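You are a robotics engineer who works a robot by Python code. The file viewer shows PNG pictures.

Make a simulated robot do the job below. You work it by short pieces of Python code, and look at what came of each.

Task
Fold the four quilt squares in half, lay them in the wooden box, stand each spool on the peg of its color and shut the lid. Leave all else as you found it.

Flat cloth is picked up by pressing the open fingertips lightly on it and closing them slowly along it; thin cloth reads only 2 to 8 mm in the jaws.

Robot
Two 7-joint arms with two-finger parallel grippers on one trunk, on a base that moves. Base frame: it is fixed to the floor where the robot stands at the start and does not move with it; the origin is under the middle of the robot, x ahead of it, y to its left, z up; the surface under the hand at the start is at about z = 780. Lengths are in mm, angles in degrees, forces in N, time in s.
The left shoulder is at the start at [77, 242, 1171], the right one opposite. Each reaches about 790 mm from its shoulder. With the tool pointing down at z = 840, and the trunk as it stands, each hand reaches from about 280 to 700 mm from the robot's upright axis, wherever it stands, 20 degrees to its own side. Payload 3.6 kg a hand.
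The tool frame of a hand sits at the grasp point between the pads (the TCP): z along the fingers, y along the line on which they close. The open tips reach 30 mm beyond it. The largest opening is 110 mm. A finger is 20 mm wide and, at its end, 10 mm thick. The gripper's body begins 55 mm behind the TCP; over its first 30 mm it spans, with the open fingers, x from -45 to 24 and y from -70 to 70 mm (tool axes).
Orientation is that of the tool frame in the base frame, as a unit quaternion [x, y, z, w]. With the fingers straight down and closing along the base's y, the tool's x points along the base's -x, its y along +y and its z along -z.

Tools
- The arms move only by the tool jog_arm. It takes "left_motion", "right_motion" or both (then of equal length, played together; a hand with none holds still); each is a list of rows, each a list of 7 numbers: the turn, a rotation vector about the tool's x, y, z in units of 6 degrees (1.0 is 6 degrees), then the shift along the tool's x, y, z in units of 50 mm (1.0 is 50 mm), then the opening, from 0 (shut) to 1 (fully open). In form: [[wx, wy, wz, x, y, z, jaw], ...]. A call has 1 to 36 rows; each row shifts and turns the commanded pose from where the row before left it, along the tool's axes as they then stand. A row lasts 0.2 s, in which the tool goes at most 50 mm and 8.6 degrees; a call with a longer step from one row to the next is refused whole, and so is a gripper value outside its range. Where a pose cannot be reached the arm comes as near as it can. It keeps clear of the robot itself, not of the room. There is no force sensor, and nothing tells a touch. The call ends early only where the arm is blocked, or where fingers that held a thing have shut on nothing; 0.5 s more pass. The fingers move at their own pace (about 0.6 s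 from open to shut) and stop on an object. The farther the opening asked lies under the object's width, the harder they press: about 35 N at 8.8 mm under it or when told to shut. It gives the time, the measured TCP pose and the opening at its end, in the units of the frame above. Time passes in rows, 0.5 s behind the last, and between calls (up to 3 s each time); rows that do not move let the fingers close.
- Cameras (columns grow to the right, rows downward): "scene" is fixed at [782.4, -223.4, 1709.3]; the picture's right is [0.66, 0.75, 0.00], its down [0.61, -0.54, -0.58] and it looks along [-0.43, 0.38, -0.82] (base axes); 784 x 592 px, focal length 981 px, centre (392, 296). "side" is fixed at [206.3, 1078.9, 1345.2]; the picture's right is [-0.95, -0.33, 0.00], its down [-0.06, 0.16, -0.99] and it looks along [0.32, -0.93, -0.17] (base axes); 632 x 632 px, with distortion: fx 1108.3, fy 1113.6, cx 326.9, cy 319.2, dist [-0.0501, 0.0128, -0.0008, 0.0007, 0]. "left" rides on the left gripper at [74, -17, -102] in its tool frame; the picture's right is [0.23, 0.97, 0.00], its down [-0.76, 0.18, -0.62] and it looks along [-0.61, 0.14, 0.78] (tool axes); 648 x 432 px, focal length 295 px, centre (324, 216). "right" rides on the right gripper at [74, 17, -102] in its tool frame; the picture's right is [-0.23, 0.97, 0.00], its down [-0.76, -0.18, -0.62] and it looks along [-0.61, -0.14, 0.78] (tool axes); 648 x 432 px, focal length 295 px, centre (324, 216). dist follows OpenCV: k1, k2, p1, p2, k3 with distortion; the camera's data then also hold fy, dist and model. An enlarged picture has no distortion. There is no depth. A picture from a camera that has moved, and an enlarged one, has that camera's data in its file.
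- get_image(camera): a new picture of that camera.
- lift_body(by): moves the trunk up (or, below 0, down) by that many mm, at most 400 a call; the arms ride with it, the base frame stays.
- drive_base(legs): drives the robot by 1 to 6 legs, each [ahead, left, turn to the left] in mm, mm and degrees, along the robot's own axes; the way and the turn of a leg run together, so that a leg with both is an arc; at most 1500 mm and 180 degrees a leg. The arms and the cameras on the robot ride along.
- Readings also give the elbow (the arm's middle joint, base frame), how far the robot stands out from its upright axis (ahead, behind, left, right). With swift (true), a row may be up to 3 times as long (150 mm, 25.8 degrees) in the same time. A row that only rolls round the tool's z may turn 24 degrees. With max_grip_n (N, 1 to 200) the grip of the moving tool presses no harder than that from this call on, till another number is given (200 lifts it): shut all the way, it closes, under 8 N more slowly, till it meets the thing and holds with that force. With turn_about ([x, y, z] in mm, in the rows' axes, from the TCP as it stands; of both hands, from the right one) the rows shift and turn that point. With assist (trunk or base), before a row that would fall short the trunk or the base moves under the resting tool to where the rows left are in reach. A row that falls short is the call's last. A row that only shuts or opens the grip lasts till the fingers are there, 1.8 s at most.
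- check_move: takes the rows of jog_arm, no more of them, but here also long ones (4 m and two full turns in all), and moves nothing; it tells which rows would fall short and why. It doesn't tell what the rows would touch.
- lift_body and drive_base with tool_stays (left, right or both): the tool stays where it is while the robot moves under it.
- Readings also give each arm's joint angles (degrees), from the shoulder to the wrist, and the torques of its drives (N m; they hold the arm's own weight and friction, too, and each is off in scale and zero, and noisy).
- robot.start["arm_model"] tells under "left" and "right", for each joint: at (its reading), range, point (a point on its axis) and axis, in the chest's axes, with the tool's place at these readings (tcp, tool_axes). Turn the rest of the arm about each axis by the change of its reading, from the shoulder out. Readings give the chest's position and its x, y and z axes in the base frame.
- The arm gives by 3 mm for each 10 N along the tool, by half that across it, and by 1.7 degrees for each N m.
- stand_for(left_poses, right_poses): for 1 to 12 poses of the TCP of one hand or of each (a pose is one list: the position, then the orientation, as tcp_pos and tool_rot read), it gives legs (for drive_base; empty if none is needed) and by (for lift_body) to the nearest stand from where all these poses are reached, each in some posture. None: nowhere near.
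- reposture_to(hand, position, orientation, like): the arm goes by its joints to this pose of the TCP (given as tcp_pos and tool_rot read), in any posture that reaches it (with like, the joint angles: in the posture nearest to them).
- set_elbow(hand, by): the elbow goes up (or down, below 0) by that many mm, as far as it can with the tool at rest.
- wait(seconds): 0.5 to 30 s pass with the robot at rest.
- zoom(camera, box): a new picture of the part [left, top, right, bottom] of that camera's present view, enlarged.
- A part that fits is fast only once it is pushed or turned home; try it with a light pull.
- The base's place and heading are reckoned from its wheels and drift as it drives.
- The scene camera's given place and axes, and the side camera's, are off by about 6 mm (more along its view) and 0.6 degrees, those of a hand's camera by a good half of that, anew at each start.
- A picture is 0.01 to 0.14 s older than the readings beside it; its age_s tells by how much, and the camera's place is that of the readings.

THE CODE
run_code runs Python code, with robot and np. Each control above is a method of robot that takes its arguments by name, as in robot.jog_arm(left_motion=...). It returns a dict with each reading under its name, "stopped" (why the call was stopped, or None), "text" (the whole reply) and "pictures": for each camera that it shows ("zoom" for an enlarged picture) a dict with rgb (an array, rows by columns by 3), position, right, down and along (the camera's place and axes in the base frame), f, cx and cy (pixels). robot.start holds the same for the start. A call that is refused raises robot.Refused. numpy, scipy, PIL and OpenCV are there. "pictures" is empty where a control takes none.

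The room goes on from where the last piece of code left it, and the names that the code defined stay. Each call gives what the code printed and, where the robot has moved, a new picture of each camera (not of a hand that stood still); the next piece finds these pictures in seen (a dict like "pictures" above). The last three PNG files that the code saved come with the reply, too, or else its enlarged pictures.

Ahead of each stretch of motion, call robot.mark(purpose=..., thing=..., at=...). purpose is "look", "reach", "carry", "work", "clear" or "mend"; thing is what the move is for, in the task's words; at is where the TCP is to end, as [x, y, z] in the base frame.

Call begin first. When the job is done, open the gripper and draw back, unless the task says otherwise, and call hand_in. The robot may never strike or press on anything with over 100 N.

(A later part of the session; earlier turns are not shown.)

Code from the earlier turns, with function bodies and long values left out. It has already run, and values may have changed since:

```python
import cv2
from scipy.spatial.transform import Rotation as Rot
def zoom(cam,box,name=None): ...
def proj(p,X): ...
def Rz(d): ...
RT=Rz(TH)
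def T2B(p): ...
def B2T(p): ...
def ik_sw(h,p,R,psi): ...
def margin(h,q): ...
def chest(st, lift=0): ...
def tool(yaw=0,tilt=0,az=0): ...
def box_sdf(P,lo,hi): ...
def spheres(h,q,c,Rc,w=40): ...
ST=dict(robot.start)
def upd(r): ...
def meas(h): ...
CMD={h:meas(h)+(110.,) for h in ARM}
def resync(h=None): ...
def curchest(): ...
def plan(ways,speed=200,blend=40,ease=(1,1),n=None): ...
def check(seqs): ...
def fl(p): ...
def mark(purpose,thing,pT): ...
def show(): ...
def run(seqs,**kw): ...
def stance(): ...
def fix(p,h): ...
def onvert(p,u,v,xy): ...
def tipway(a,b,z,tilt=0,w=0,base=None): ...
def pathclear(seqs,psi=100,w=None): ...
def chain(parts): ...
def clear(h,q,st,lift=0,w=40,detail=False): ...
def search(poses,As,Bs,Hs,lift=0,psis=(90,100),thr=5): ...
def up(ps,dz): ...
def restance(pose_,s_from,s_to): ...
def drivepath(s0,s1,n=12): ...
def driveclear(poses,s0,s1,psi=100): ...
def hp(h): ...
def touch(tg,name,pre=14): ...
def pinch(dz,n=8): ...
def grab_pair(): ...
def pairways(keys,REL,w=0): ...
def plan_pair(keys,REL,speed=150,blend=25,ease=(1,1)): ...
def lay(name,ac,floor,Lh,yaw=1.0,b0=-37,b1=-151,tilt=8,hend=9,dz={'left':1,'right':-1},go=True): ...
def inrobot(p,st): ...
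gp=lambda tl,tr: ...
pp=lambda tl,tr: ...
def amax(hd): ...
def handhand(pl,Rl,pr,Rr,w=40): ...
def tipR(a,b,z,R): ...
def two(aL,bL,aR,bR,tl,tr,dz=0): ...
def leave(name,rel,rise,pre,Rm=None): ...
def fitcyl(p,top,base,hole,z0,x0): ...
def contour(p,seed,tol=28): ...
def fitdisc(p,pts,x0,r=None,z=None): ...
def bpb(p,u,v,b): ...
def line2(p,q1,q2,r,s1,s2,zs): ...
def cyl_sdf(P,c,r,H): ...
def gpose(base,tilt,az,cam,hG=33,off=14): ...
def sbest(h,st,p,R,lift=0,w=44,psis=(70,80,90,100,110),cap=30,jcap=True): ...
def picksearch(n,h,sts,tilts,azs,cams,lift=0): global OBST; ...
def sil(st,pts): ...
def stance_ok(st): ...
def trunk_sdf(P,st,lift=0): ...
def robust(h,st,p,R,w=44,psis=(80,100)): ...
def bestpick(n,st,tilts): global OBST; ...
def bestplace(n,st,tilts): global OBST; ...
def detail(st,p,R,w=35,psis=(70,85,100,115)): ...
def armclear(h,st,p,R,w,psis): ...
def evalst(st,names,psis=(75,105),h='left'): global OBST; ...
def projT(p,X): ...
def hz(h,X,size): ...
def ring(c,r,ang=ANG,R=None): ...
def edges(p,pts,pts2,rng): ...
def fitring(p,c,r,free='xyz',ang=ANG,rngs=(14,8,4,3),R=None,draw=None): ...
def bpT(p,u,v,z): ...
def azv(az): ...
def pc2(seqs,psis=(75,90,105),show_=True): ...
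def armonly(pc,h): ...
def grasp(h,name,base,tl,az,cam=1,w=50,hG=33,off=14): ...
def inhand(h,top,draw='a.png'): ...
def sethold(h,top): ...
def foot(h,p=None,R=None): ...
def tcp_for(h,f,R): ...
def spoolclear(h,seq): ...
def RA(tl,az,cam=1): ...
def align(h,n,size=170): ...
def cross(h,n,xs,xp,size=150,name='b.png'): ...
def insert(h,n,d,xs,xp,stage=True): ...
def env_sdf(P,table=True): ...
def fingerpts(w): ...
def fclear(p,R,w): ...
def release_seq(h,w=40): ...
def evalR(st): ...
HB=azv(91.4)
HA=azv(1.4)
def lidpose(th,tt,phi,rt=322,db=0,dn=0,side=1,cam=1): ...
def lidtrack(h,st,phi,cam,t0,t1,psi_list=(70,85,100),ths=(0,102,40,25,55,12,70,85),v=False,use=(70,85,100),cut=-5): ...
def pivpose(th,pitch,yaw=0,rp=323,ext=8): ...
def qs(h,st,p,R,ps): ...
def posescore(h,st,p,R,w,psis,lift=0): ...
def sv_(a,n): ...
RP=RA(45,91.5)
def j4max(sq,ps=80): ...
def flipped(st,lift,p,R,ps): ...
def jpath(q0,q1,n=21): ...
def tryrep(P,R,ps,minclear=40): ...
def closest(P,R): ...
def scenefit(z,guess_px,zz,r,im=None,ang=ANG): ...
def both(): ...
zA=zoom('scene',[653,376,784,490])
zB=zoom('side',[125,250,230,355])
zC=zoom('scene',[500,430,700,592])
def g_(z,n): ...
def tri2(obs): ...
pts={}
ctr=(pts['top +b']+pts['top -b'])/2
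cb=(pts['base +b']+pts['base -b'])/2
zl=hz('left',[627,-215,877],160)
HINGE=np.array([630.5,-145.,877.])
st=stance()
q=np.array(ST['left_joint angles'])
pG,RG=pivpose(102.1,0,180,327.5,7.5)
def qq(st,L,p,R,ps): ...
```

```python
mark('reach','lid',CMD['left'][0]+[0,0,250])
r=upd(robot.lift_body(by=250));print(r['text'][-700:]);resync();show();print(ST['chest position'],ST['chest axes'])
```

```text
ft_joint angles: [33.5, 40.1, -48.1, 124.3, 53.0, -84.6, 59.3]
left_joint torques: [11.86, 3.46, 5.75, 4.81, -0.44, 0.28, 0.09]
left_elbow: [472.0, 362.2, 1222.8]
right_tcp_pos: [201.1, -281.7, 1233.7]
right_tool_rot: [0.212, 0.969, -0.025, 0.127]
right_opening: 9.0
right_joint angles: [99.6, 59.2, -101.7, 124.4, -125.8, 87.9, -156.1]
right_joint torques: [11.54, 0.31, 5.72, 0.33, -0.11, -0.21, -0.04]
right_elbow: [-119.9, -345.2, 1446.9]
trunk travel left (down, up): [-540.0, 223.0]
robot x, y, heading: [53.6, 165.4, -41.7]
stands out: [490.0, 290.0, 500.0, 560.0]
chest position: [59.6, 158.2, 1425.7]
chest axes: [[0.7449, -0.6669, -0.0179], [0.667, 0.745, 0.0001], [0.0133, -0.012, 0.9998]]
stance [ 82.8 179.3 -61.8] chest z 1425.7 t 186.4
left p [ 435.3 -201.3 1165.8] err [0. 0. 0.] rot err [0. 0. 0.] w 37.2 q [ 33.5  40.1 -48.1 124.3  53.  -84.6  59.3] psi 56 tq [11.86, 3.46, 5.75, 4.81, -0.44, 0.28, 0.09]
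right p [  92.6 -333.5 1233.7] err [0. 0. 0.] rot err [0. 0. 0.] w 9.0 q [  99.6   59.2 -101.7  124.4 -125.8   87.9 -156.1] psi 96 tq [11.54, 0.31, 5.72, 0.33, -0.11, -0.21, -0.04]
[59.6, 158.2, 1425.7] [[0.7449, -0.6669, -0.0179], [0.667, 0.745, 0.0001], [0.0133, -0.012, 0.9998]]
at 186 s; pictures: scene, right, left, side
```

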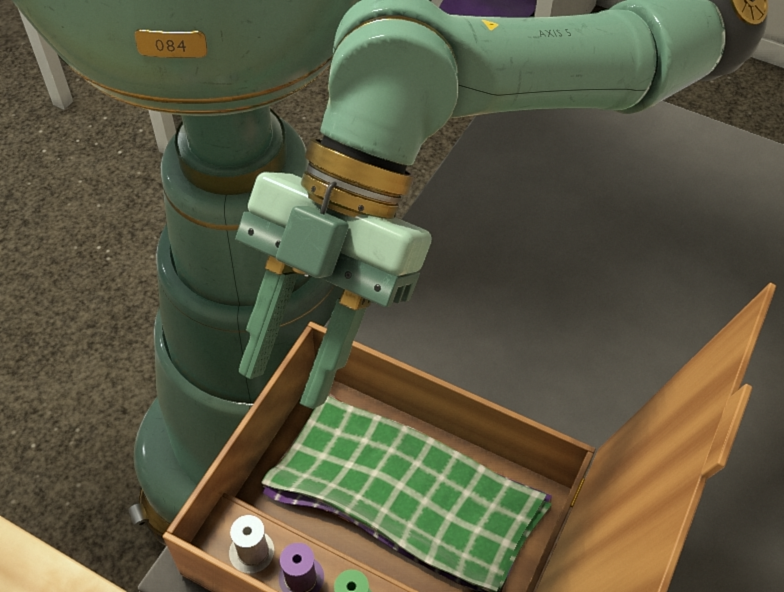

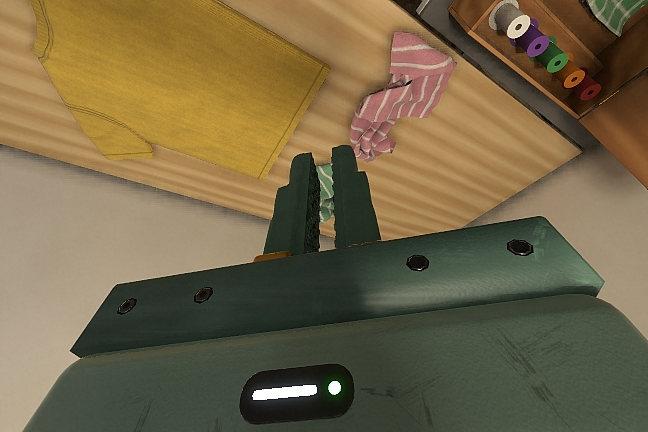

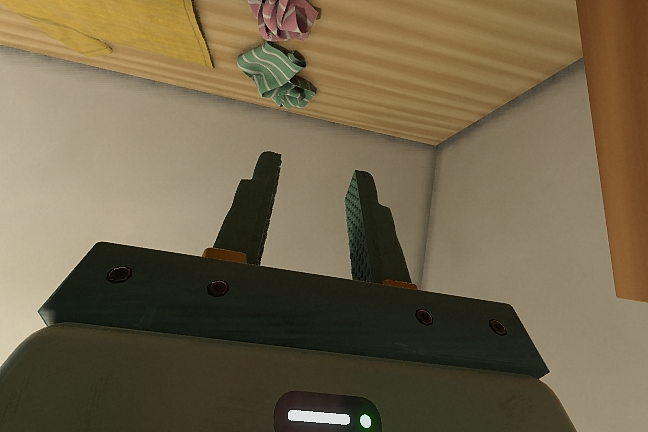

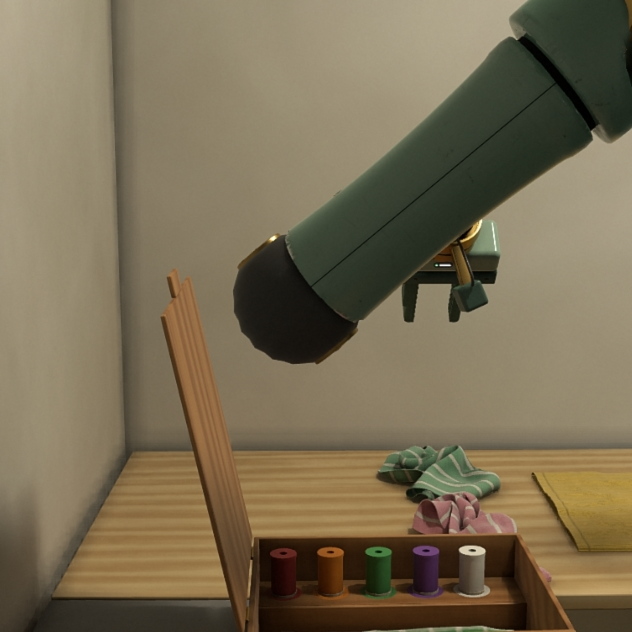

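```python
c_,Rc_=curchest()
def lidsdf(P,th):
    t=np.radians(th);rad=-np.cos(t)*HA+np.sin(t)*np.array([0,0,1.]);nn=np.sin(t)*HA+np.cos(t)*np.array([0,0,1.])
    Q=P-HINGE;Ql=np.stack([Q@rad,Q@HB,Q@nn],1)
    return np.minimum(box_sdf(Ql,[0,-131,-1],[314,131,7]),box_sdf(Ql,[0,-30,-1],[336,30,7]))
def cl2(p,R,w,ps,th):
    o=[q for q in ik_sw('left',Rc_.T@(np.array(p)-c_),Rc_.T@R,ps) if q[1]<90 and q[5]<0]
    if not o: return None
    P,r,n=spheres('left',o[0],c_,Rc_,int(round(w/5)*5));d=lidsdf(P,th)-r;e=env_sdf(P)
    return dict(q=o[0].round().astype(int).tolist(),hand=round(d[:n].min()),arm=round(d[n:].min()),wall=round((e['wall']-r).min()),mg=round(margin('left',o[0]).min()))
CMD['left']=(CMD['left'][0],RP,37)
pG,RG=pivpose(102.1,0,180,327.5,7.5);pPre=pG+[0,0,42]
Rmid=Rot.from_matrix(RP)*Rot.from_rotvec(Rot.from_matrix(RP.T@RG).as_rotvec()*0.55);Rmid=Rmid.as_matrix()
sq=plan({'left':[((565,-168,1250),Rmid,65),(pPre+[-22,-3,6],RG,85),(pPre,RG,85)]},speed=240,blend=35);print(len(sq['left']),check(sq))
for i,(p,R,w) in enumerate(sq['left']):
    if i%2==0 or i==len(sq['left'])-1: print(i,p.round(),[cl2(p,R,w,ps,102.1) for ps in (55,85)])
full={'left':sq['left']+[(pG,RG,85)]+[pivpose(th,0,180,327.5,7.5)+(85,) for th in np.linspace(102.1,0,13)[1:]]};print(len(full['left']),check(full))
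for th in (102,80,55,30,0): print(th,[cl2(*pivpose(th,0,180,327.5,7.5),60,ps,th) for ps in (55,75,100)])
```

```text
14 every row is in reach
0 [ 442. -200. 1170.] [{'q': [33, 40, -46, 124, 56, -86, 55], 'hand': 195, 'arm': 143, 'wall': 235, 'mg': 20}, {'q': [67, 51, -86, 124, 52, -67, 74], 'hand': 195, 'arm': 148, 'wall': 176, 'mg': 20}]
2 [ 477. -190. 1193.] [{'q': [36, 43, -38, 120, 76, -91, 35], 'hand': 160, 'arm': 134, 'wall': 217, 'mg': 24}, {'q': [70, 56, -81, 120, 72, -65, 44], 'hand': 160, 'arm': 164, 'wall': 162, 'mg': 24}]
4 [ 518. -180. 1219.] [{'q': [42, 46, -34, 113, 95, -102, 17], 'hand': 133, 'arm': 130, 'wall': 198, 'mg': 31}, {'q': [75, 59, -79, 113, 96, -71, 15], 'hand': 133, 'arm': 178, 'wall': 154, 'mg': 31}]
6 [ 558. -170. 1245.] [{'q': [51, 47, -35, 104, 111, -116, 4], 'hand': 115, 'arm': 136, 'wall': 184, 'mg': 40}, {'q': [83, 59, -80, 104, 113, -83, -7], 'hand': 115, 'arm': 196, 'wall': 150, 'mg': 40}]
8 [ 601. -161. 1255.] [{'q': [58, 46, -37, 94, 120, -129, -10], 'hand': 84, 'arm': 139, 'wall': 178, 'mg': 35}, {'q': [87, 57, -82, 94, 123, -97, -25], 'hand': 84, 'arm': 199, 'wall': 151, 'mg': 41}]
10 [ 645. -153. 1262.] [{'q': [64, 44, -40, 83, 126, -143, -22], 'hand': 55, 'arm': 144, 'wall': 137, 'mg': 21}, {'q': [90, 54, -83, 83, 128, -109, -40], 'hand': 55, 'arm': 203, 'wall': 137, 'mg': 36}]
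12 [ 688. -145. 1265.] [{'q': [68, 43, -43, 74, 125, -150, -36], 'hand': 34, 'arm': 148, 'wall': 96, 'mg': 14}, {'q': [91, 51, -84, 74, 128, -117, -54], 'hand': 34, 'arm': 203, 'wall': 96, 'mg': 36}]
13 [ 702. -143. 1261.] [{'q': [69, 43, -43, 71, 122, -147, -42], 'hand': 31, 'arm': 149, 'wall': 82, 'mg': 17}, {'q': [91, 51, -84, 71, 127, -117, -57], 'hand': 31, 'arm': 200, 'wall': 82, 'mg': 37}]
27 every row is in reach
102 [{'q': [63, 43, -41, 71, 114, -139, -48], 'hand': -1, 'arm': 127, 'wall': 83, 'mg': 25}, {'q': [76, 49, -67, 71, 118, -120, -56], 'hand': -1, 'arm': 156, 'wall': 83, 'mg': 44}, {'q': [98, 50, -105, 71, 128, -99, -66], 'hand': -1, 'arm': 158, 'wall': 82, 'mg': 36}]
80 [{'q': [57, 40, -41, 96, 130, -154, -13], 'hand': -1, 'arm': 103, 'wall': 195, 'mg': 10}, {'q': [73, 49, -67, 96, 123, -125, -29], 'hand': -1, 'arm': 154, 'wall': 166, 'mg': 39}, {'q': [100, 50, -105, 96, 125, -97, -42], 'hand': -1, 'arm': 158, 'wall': 161, 'mg': 39}]
55 [{'q': [51, 31, -51, 109, 121, -148, 3], 'hand': -1, 'arm': 124, 'wall': 237, 'mg': 16}, {'q': [68, 39, -73, 109, 115, -120, -9], 'hand': -1, 'arm': 157, 'wall': 199, 'mg': 35}, {'q': [93, 39, -105, 109, 114, -91, -20], 'hand': -1, 'arm': 158, 'wall': 189, 'mg': 35}]
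30 [{'q': [45, 22, -66, 104, 94, -127, -3], 'hand': -1, 'arm': 156, 'wall': 289, 'mg': 37}, {'q': [61, 26, -86, 104, 95, -106, -5], 'hand': -1, 'arm': 159, 'wall': 253, 'mg': 40}, {'q': [81, 23, -111, 104, 98, -82, -8], 'hand': -1, 'arm': 159, 'wall': 246, 'mg': 36}]
0 [{'q': [37, 12, -78, 77, 66, -92, -24], 'hand': -1, 'arm': 163, 'wall': 348, 'mg': 35}, {'q': [49, 13, -97, 77, 74, -81, -19], 'hand': -1, 'arm': 163, 'wall': 323, 'mg': 36}, {'q': [64, 8, -119, 77, 83, -64, -15], 'hand': -1, 'arm': 163, 'wall': 322, 'mg': 28}]
at 186 s; pictures: scene, side
```

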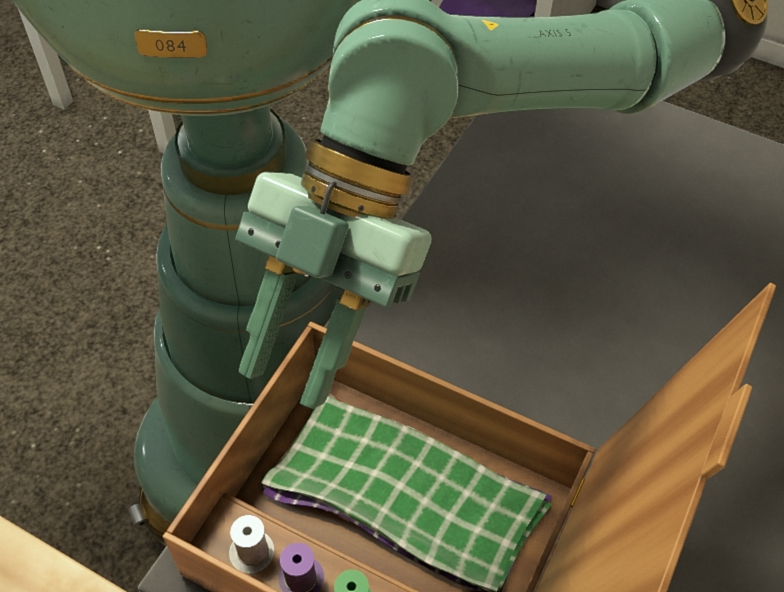

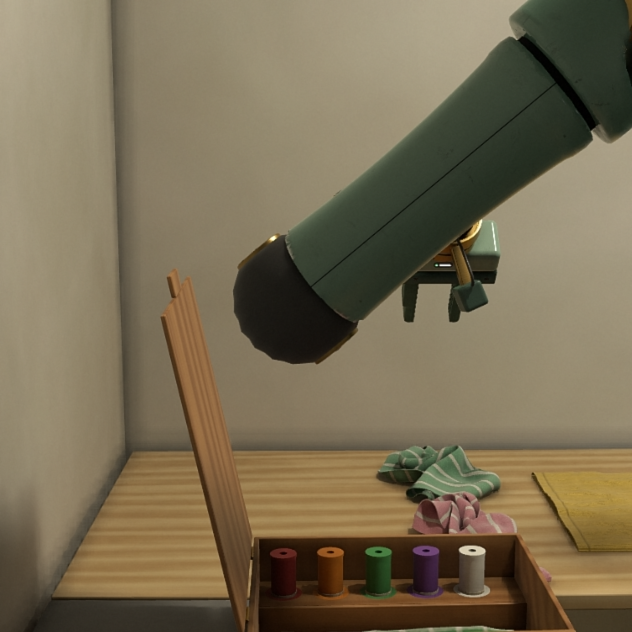

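```python
pPre=pG+[0,0,36]
sq=plan({'left':[((565,-168,1250),Rmid,65),(pPre+[-22,-3,9],RG,85),(pPre,RG,85)]},speed=240,blend=35);t=check(sq);print(len(sq['left']),t)
if t.startswith('every'):
    mark('reach','lid',pG);run(sq);show()
    zl=hz('left',[702,-145,1200],130);g_(zl,'a.png')
    zB=zoom('side',[120,215,240,335]);g_(zB,'b.png')
    zA=zoom('scene',[653,340,784,490]);g_(zA,'c.png')
```

```text
14 every row is in reach
stance [ 82.7 179.7 -61.8] chest z 1425.8 t 189.9
left p [ 702.2 -143.3 1254.5] err [ 0.7 -0.1 -0.7] rot err [ 0.   0.2 -0.3] w 85.4 q [  73.1   46.6  -53.9   71.   121.6 -136.2  -48.3] psi 64 tq [15.69, 3.32, 6.1, 2.71, -0.16, 0.04, 0.06]
right p [  92.2 -333.  1234.5] err [-0.5  0.5  0.8] rot err [-0.1  0.1 -0. ] w 9.0 q [  99.7   59.2 -101.7  124.4 -125.7   88.  -156.1] psi 96 tq [11.11, -0.12, 5.58, 0.08, -0.19, -0.31, -0.01]
at 190 s; pictures: scene, left, side, a.png, b.png, c.png
```

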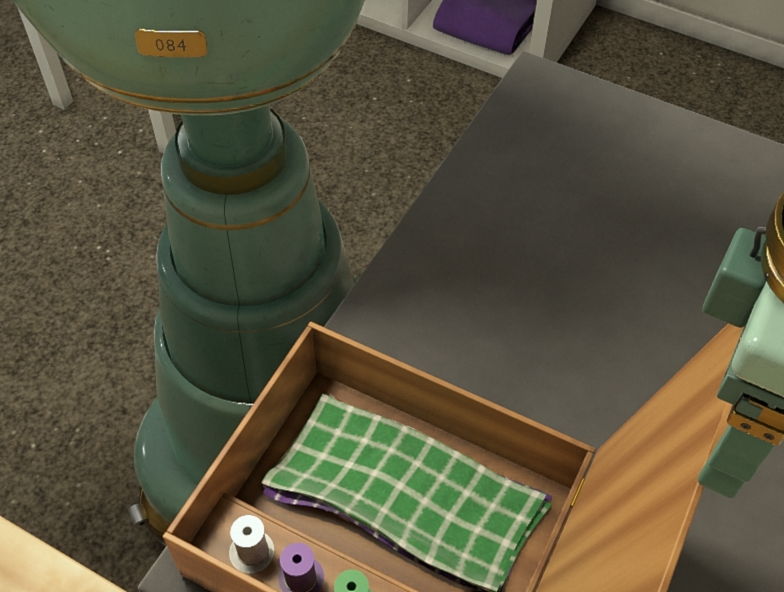

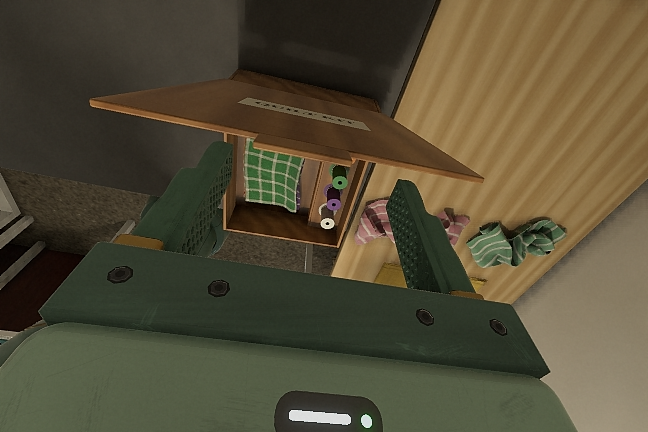

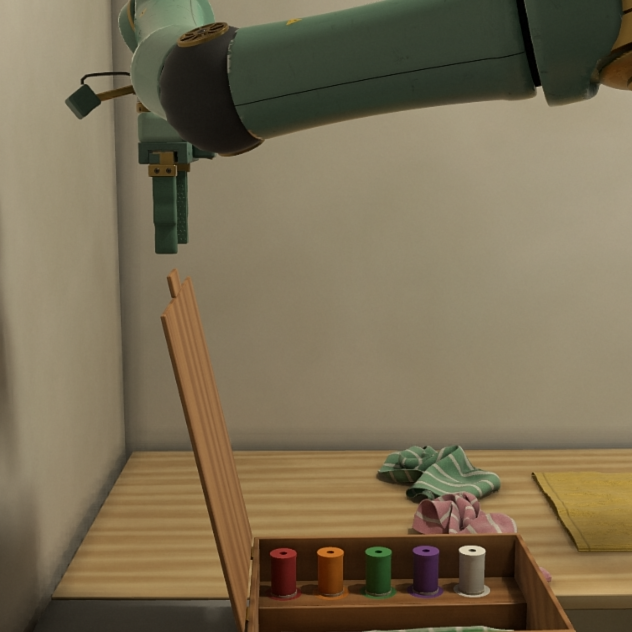

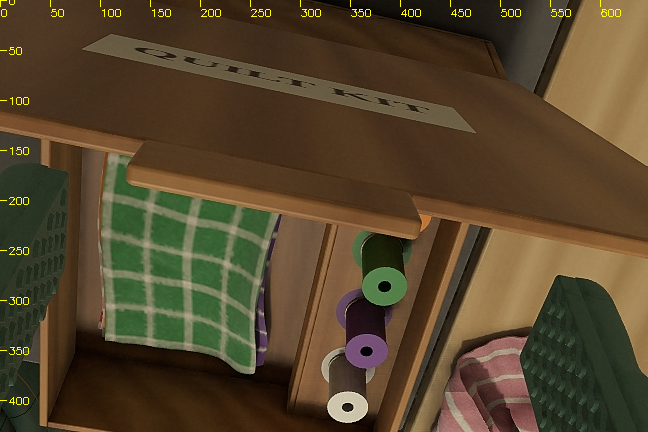

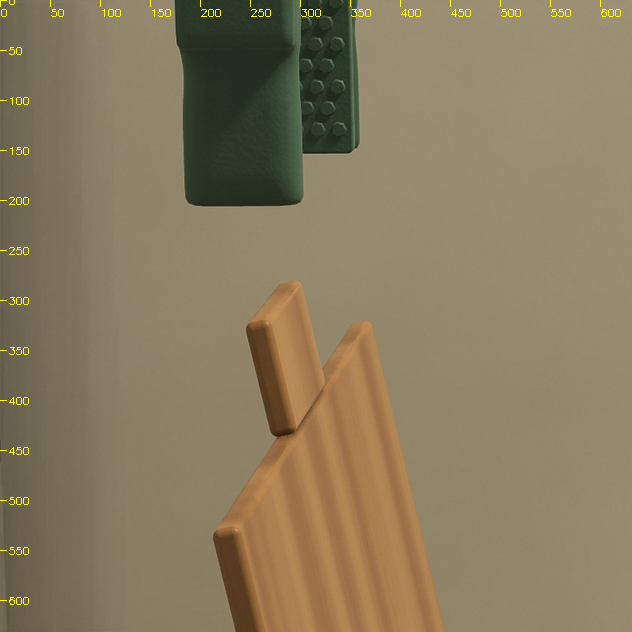

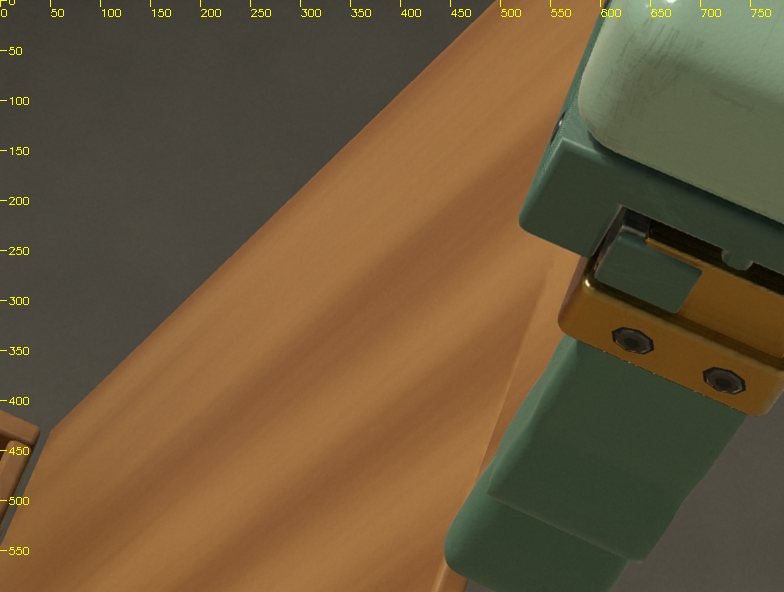

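```python
p,R=meas('left');w=ST['left_opening']
cor={ (sx,sy):p+R@np.array([sx*10,sy,30]) for sx in(-1,1) for sy in (-w/2-10,-w/2,w/2,w/2+10)}
for k,X in cor.items(): print(k,X.round(1),projT(zB,X)[0].round(1))
im=zB['rgb'].copy()
for X in cor.values(): u=projT(zB,X)[0];cv2.drawMarker(im,(int(u[0]),int(u[1])),(255,255,0),0,7)
sv_(im,'a.png')
im=zl['rgb'].copy()
for X in cor.values(): u=projT(zl,X)[0];cv2.drawMarker(im,(int(u[0]),int(u[1])),(255,255,0),0,7)
sv_(im,'b.png')
```

```text
(-1, -52.7) [ 691.1  -90.8 1224.6] [267.5 230.5]
(-1, -42.7) [ 691.3 -100.8 1224.6] [273.2 224.1]
(-1, 42.7) [ 692.9 -186.2 1224.5] [317.8 173.8]
(-1, 52.7) [ 693.1 -196.2 1224.5] [322.5 168.4]
(1, -52.7) [ 711.1  -90.4 1224.5] [154.8 231.4]
(1, -42.7) [ 711.3 -100.4 1224.5] [161.6 225. ]
(1, 42.7) [ 712.9 -185.8 1224.4] [214.5 174.6]
(1, 52.7) [ 713.1 -195.8 1224.4] [220.1 169.2]
at 190 s; pictures: a.png, b.png
```

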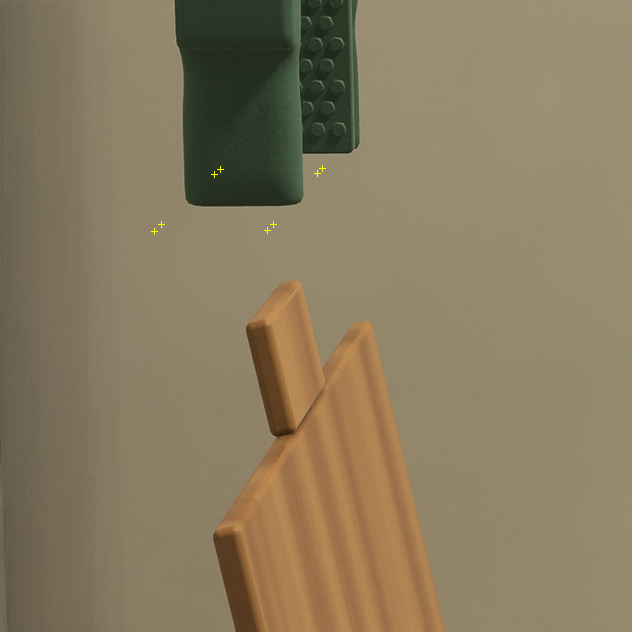

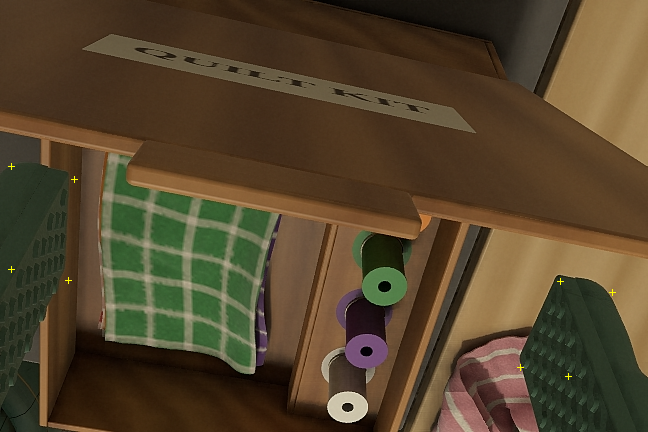

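```python
def sB(u,v): return (zB,u-31,v+23)
T={}
for n,(h_,s_) in {'top+b out':((126,165),(245,323)),'top+b in':((127,184),(271,321)),'top-b in':((422,239),(302,281)),'base+b out':((143,140),(272,435))}.items():
    T[n],e=tri2([(zl,)+h_,sB(*s_)]);print(n,T[n],e)
print('top -b out',bpT(zl,418,221,T['top+b out'][2]),'base -b out',bpT(zl,413,192,T['base+b out'][2]))
for n,uv in {'white':(347.5,407),'purple':(366.5,351),'green':(384.5,286)}.items(): print(n,bpT(zl,*uv,869.5))
zf=hz('left',[330,-146,876],330);g_(zf,'a.png')
zh=hz('left',[632,-146,877],330);g_(zh,'b.png')
zs_=zoom('side',[205,510,310,615]);g_(zs_,'c.png')
```

```text
top+b out [ 703.6 -105.4 1201.5] [array([0.1, 2.8]), array([-2.5,  1.5])]
top+b in [ 699.3 -106.  1201.6] [array([0.1, 4.8]), array([-4.3,  2.6])]
top-b in [ 701.2 -165.4 1201. ] [array([-0.4,  6.6]), array([-6. ,  3.8])]
base+b out [ 699.4 -105.5 1180.9] [array([0.1, 3.3]), array([-3.3,  1.9])]
top -b out [ 706.6 -162.8 1201.5] base -b out [ 702.9 -164.4 1180.9]
white [ 382.7 -237.3  869.5]
purple [ 435.6 -237.   869.5]
green [ 490.  -234.   869.5]
at 190 s; pictures: a.png, b.png, c.png
```

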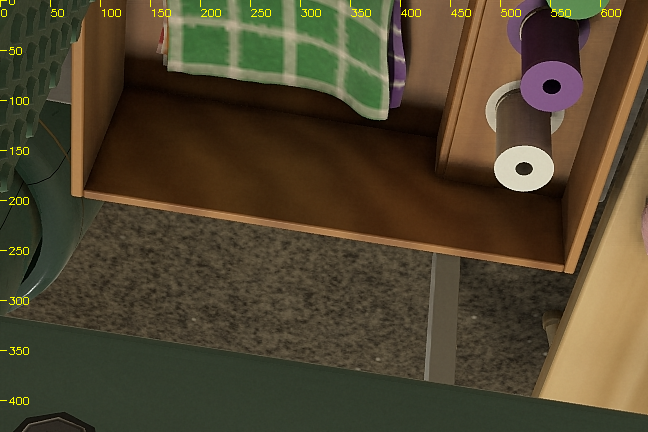

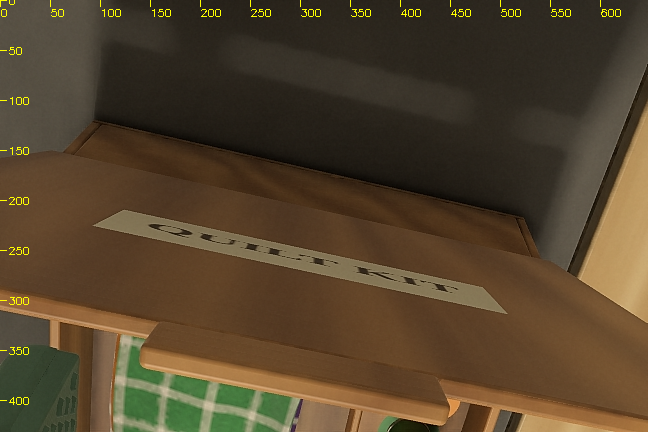

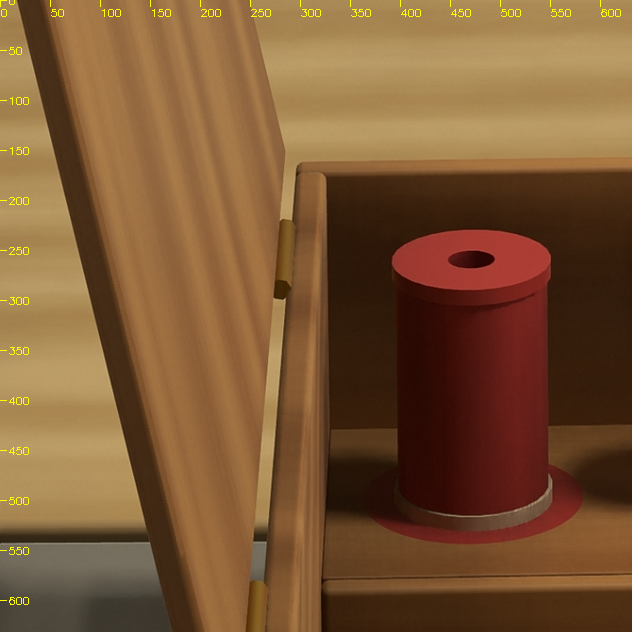

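```python
f1,f2=bpT(zf,72,196,875),bpT(zf,573,275,875);print('front rim',f1,f2,(f1+f2)/2,np.linalg.norm(f1-f2))
b1,b2=bpT(zh,95,120,780),bpT(zh,525,215,780);print('back bottom',b1,b2,(b1+b2)/2,np.linalg.norm(b1-b2))
l1,l2=bpT(zh,45,150,875),bpT(zh,548,257,875);print('lid hinge-side outer corners',l1,l2,(l1+l2)/2,np.linalg.norm(l1-l2))
l=hp('left')
e1,e2=bpT(l,90,100,1180.5),bpT(l,484,179,1180.5);print('lid free corners',e1,e2,(e1+e2)/2,np.linalg.norm(e1-e2),np.degrees(np.arctan2(*(e1-e2)[[1,0]])))
top=np.array([702.6,-135,1201.3]);base=np.array([698.7,-135,1181])
for H in [np.array([630.5,-137,876.]),np.array([629,-137,876.])]:
    for X in(top,base): d=X-H;print(H,'r',round(np.hypot(d@HA,d[2]),1),'th',round(np.degrees(np.arctan2(d[2],-d@HA)),1))
```

```text
front rim [312.7 -20.7 875. ] [ 321.7 -280.4  875. ] [ 317.2 -150.5  875. ] 259.9011110103231
back bottom [622.   -9.3 780. ] [ 633.6 -268.6  780. ] [ 627.8 -139.   780. ] 259.5178498979106
lid hinge-side outer corners [628.9  -5.8 875. ] [ 641.1 -264.6  875. ] [ 635.  -135.2  875. ] 259.14359139215446
lid free corners [ 695.9   -7.8 1180.5] [ 705.7 -262.  1180.5] [ 700.8 -134.9 1180.5] 254.4504395259508 92.20763974237842
[ 630.5 -137.   876. ] r 333.2 th 102.5
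[ 630.5 -137.   876. ] r 312.5 th 102.6
[ 629. -137.  876.] r 333.5 th 102.8
[ 629. -137.  876.] r 312.9 th 102.9
at 190 s; pictures: none, as the robot has not moved
```

```python
YB=2.1;HA=Rz(YB)@np.array([1.,0,0]);HB=Rz(YB)@np.array([0,1.,0]);HINGE=np.array([629.5,-138.,875.])
def pivpose(th,pitch=0,yaw=180,rp=326.5,ext=7.5):
    t=np.radians(th);rad=-np.cos(t)*HA+np.sin(t)*np.array([0,0,1.]);nrm_=np.sin(t)*HA+np.cos(t)*np.array([0,0,1.])
    R=Rz(YB)@tool(yaw,pitch,180);return HINGE+rad*rp+nrm_*2.5-(30-ext)*R[:,2],R
pG,RG=pivpose(102.2);print(pG)
sq=plan({'left':[(pG+[0,0,20],RG,80),(pG,RG,74)]},speed=90,blend=8);sq['left']+=[(pG,RG,74),(pG,RG,0)]
t=check(sq);print(len(sq['left']),t)
if t.startswith('every'):
    mark('reach','lid',pG);run(sq,max_grip_n=15);show()
    zl=hz('left',[702,-135,1195],130);g_(zl,'a.png')
    zB=zoom('side',[120,215,240,335]);g_(zB,'b.png')
```

```text
[ 700.9 -135.4 1216.1]
6 every row is in reach
stance [ 82.7 179.9 -61.8] chest z 1425.5 t 192.2
left p [ 701.9 -135.4 1214.9] err [ 1.  -0.1 -1.2] rot err [-0.2  0.  -0.4] w 60.0 q [  65.8   47.3  -50.    73.5  115.  -131.1  -51.3] psi 63 tq [17.25, 3.84, 6.88, 2.6, -0.35, 0.1, 0.02]
right p [  92.2 -332.8 1234.6] err [-0.4  0.7  0.9] rot err [-0.1  0.1 -0. ] w 9.0 q [  99.7   59.2 -101.6  124.4 -125.7   88.  -156.1] psi 96 tq [11.26, -0.31, 5.6, 0.04, -0.2, -0.29, -0.02]
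at 192 s; pictures: scene, left, side, a.png, b.png
```

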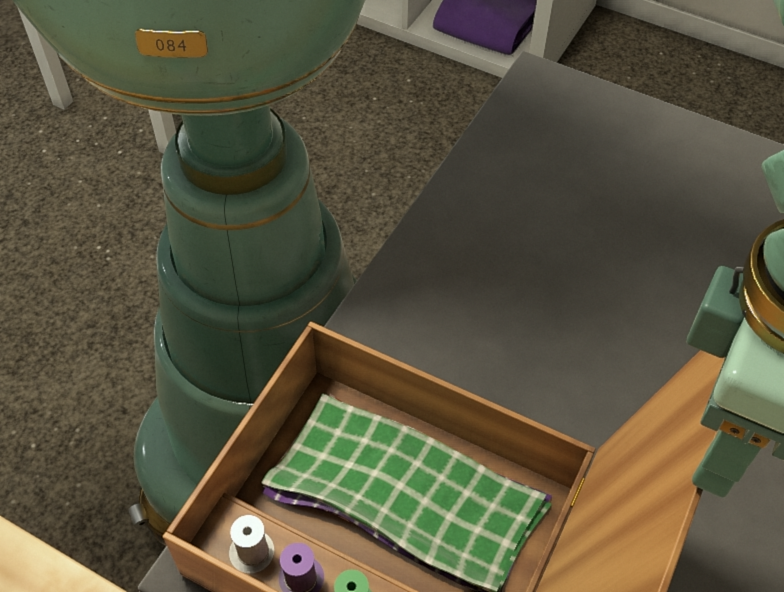

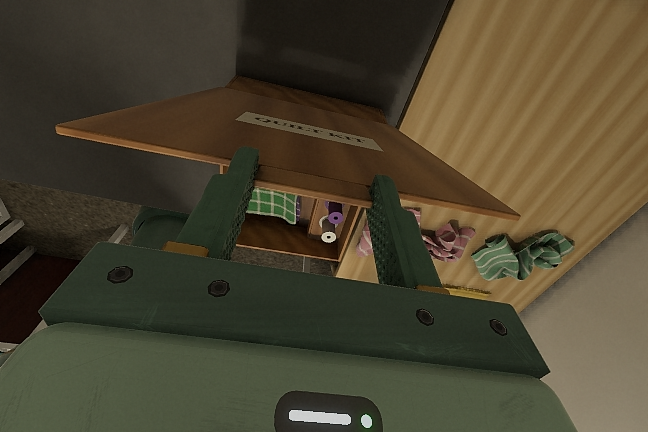

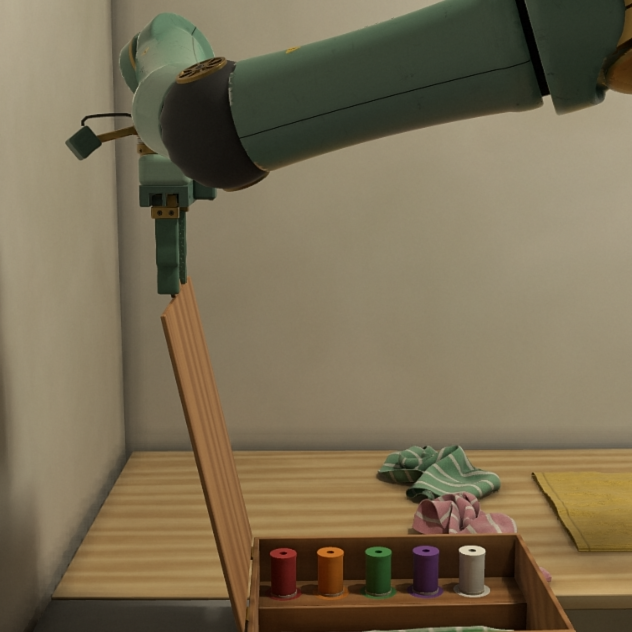

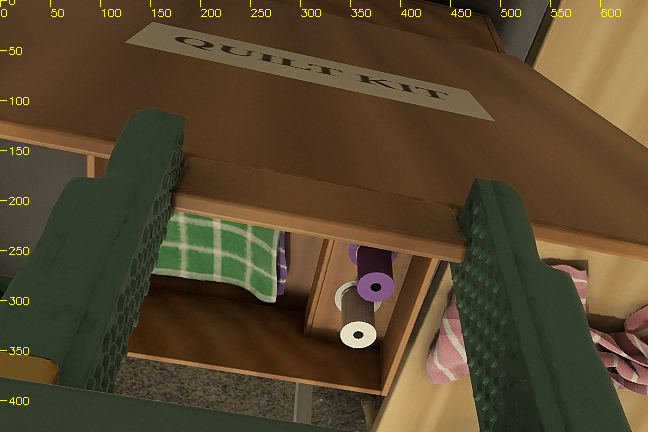

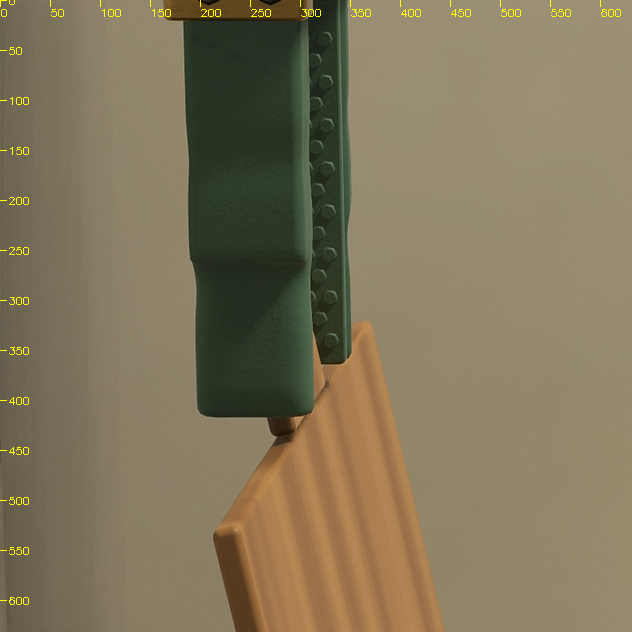

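```python
def arc(t0,t1,n,e0=True,e1=True,off=np.zeros(3)):
    v=np.ones(n)
    if e0: v[0]=0.35;v[1]=0.75
    if e1: v[-1]=0.35;v[-2]=0.75
    s=np.cumsum(v)/v.sum()
    return [(pivpose(t0+(t1-t0)*x)[0]+off*x,RG,0) for x in s]
sq={'left':arc(102.2,58,11)};t=check(sq);print(t)
if t.startswith('every'):
    mark('work','lid',pivpose(0)[0]);run(sq);show()
    P=pivpose(58)[0]-[0,0,22]
    zl=hz('left',P,130);g_(zl,'a.png')
    zB=hz('side',P,110);g_(zB,'b.png')
```

```text
every row is in reach
stance [ 83.2 179.2 -61.8] chest z 1426.0 t 194.9
left p [ 459.4 -144.5 1175.1] err [ 0.7 -0.3 -0.6] rot err [-0.  -0.1  0. ] w 60.0 q [  63.8   39.8  -66.8  109.4  116.5 -126.4   -7.8] psi 71 tq [14.53, 0.61, 7.17, 2.53, 0.23, 0.27, -0.1]
right p [  92.6 -333.3 1233.5] err [-0.   0.2 -0.2] rot err [-0.1  0.1 -0. ] w 9.0 q [  99.6   59.2 -101.7  124.4 -125.8   87.9 -156. ] psi 96 tq [11.1, 0.04, 5.61, 0.06, -0.2, -0.31, 0.0]
at 195 s; pictures: scene, left, side, a.png, b.png
```

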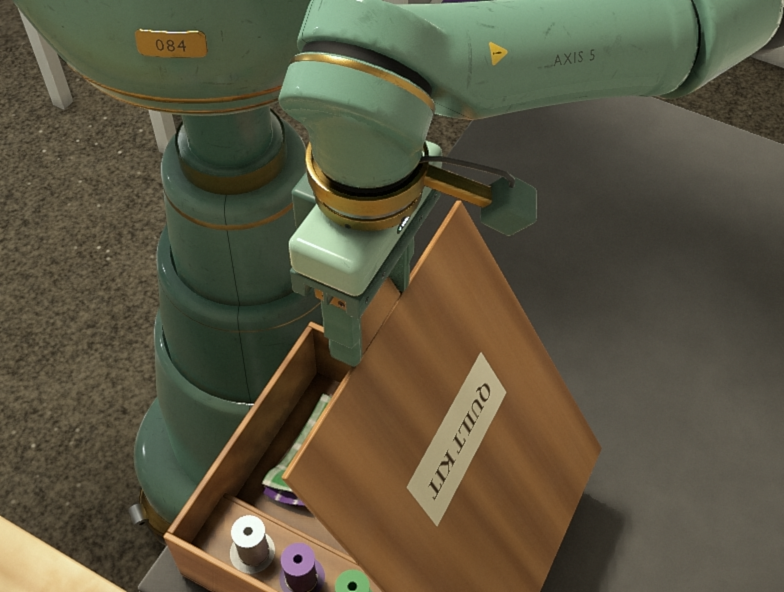

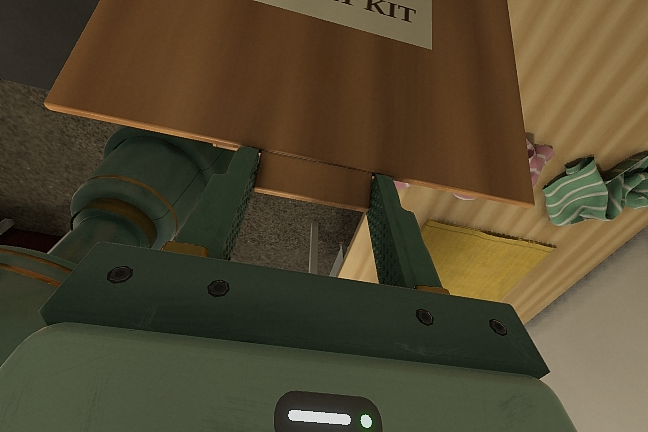

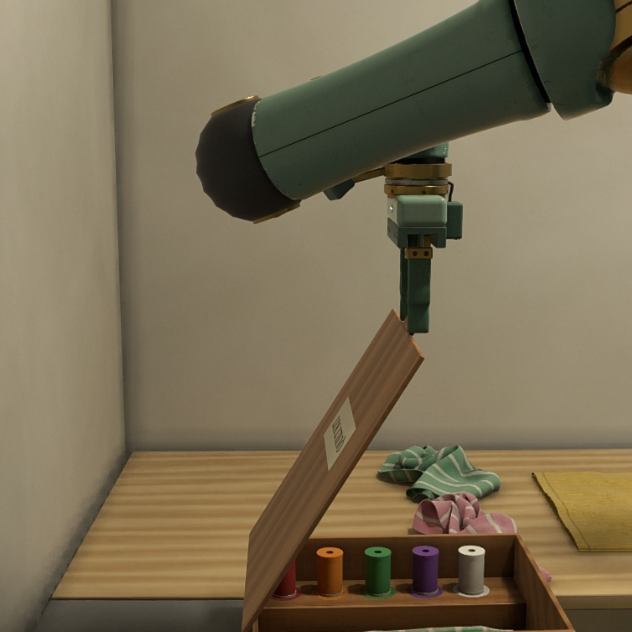

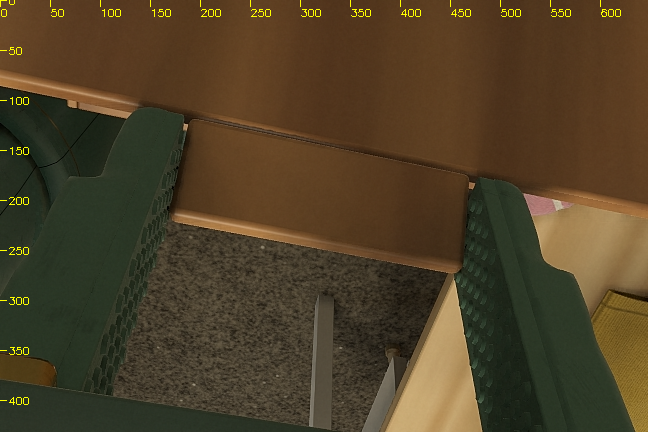

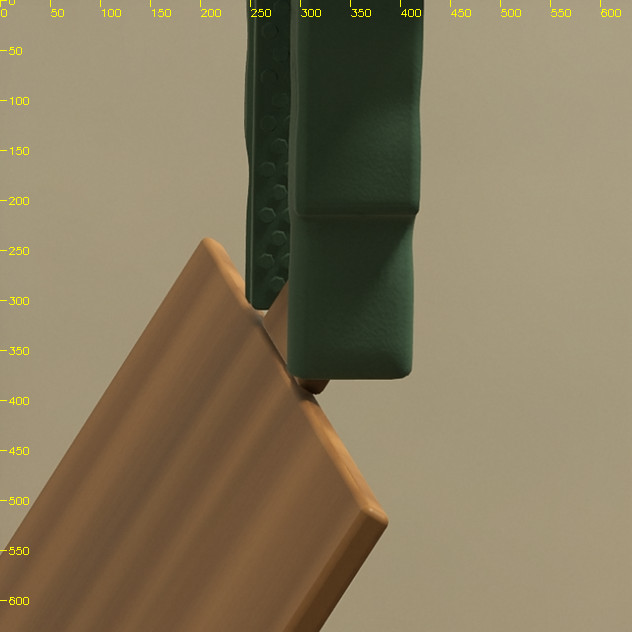

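```python
s=arc(58,3,13,True,False);s+=[(pivpose(t)[0],RG,0) for t in (1.2,0.2,-0.3)]
d=np.diff([CMD['left'][0]]+[x[0] for x in s],axis=0);print(np.linalg.norm(d,axis=1).round(1))
v=np.array([.35,.75]+[1]*10+[.8,.5,.25,.12]);cs=np.cumsum(v)/v.sum()
s=[(pivpose(58+(-0.3-58)*x)[0],RG,0) for x in cs]
sq={'left':s};t=check(sq);print(t,s[-1][0])
if t.startswith('every'):
    mark('work','lid',s[-1][0]);run(sq);show()
    P=s[-1][0]-[0,0,22]
    zl=hz('left',P,130);g_(zl,'a.png')
    zB=zoom('side',[480,522,590,632]);g_(zB,'b.png')
    zA=zoom('scene',[140,380,340,592]);g_(zA,'c.png')
```

```text
[ 9.1 19.4 25.9 25.9 25.9 25.9 25.9 25.9 25.9 25.9 25.9 25.9 25.9 10.3
  5.7  2.8]
every row is in reach [ 303.2 -150.   898.3]
stance [ 82.4 180.2 -61.8] chest z 1426.8 t 198.3
left p [ 302.2 -150.7  902. ] err [-1.  -0.8  3.7] rot err [-0.3  0.3  0. ] w 60.0 q [ 35.8  12.4 -76.8  77.8  65.3 -92.5 -23.8] psi 54 tq [9.4, -0.54, 2.94, 3.54, -0.26, 0.04, 0.05]
right p [  91.8 -332.  1234.1] err [-0.8  1.5  0.4] rot err [-0.2 -0.  -0. ] w 9.0 q [  99.5   59.2 -101.7  124.4 -125.9   87.8 -155.9] psi 96 tq [10.63, -0.19, 5.46, 0.13, -0.22, -0.34, 0.02]
at 198 s; pictures: scene, left, side, a.png, b.png, c.png
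```

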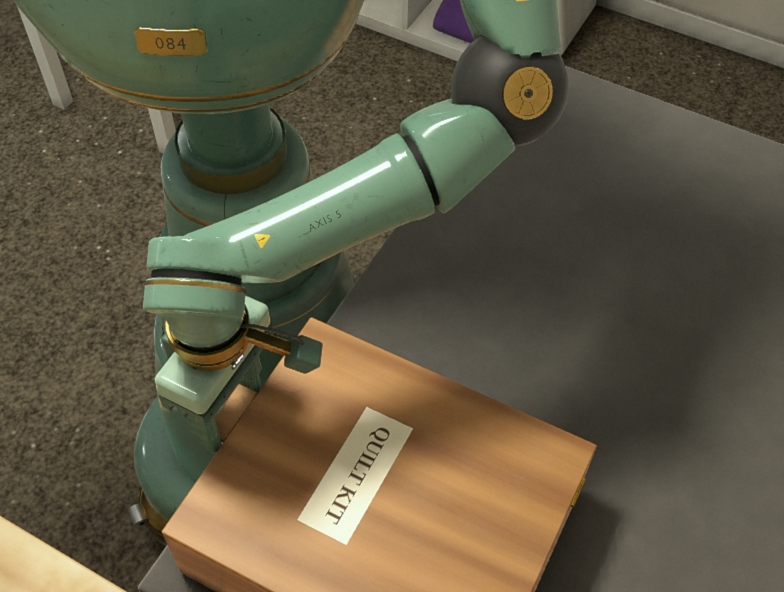

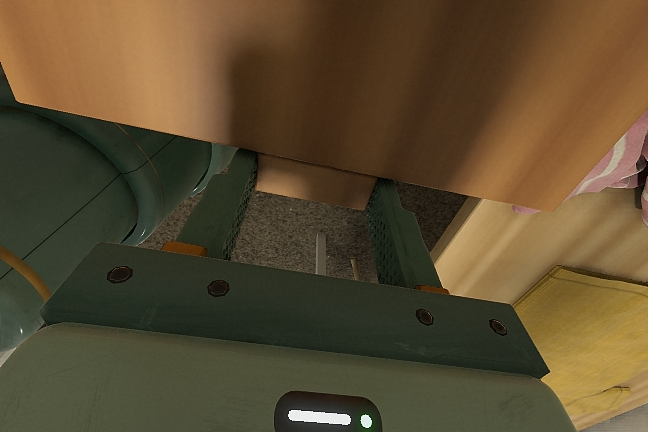

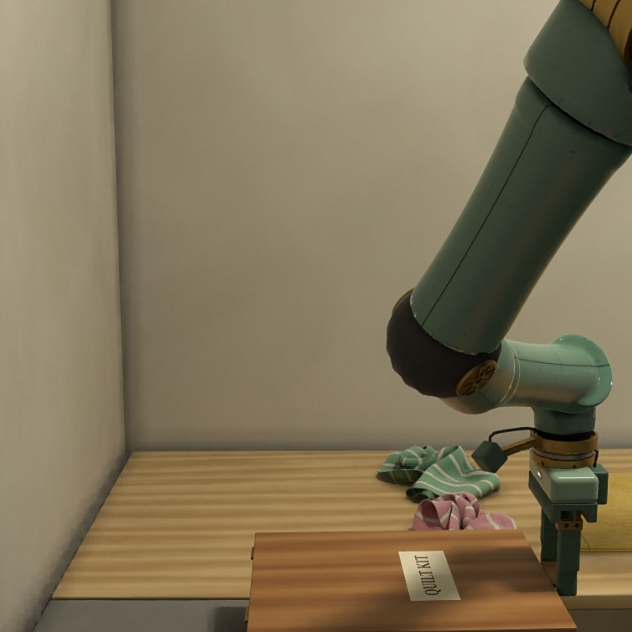

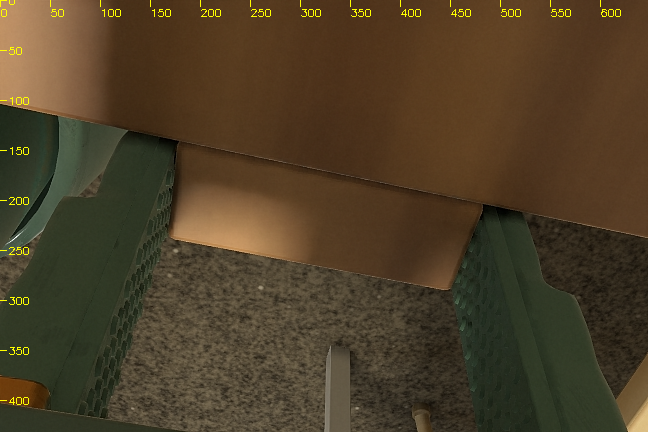

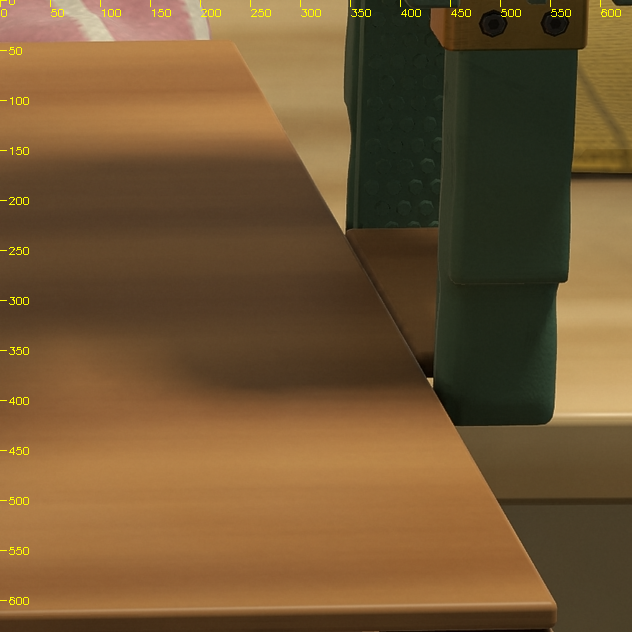

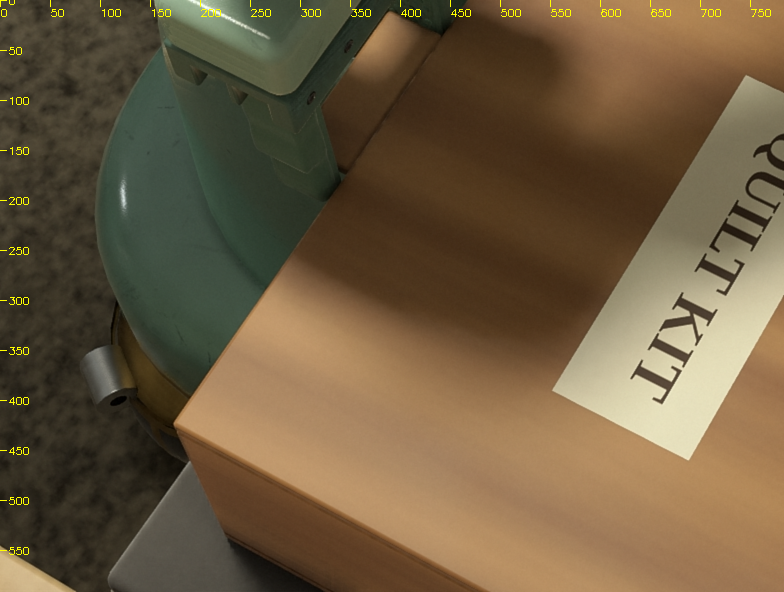

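```python
zA=zoom('scene',[145,494,276,592]);g_(zA,'a.png')
zr=hz('right',[470,-277,870],380);g_(zr,'b.png')
zB=zoom('side',[230,527,335,632]);g_(zB,'c.png')
```

```text
at 198 s; pictures: a.png, b.png, c.png
```

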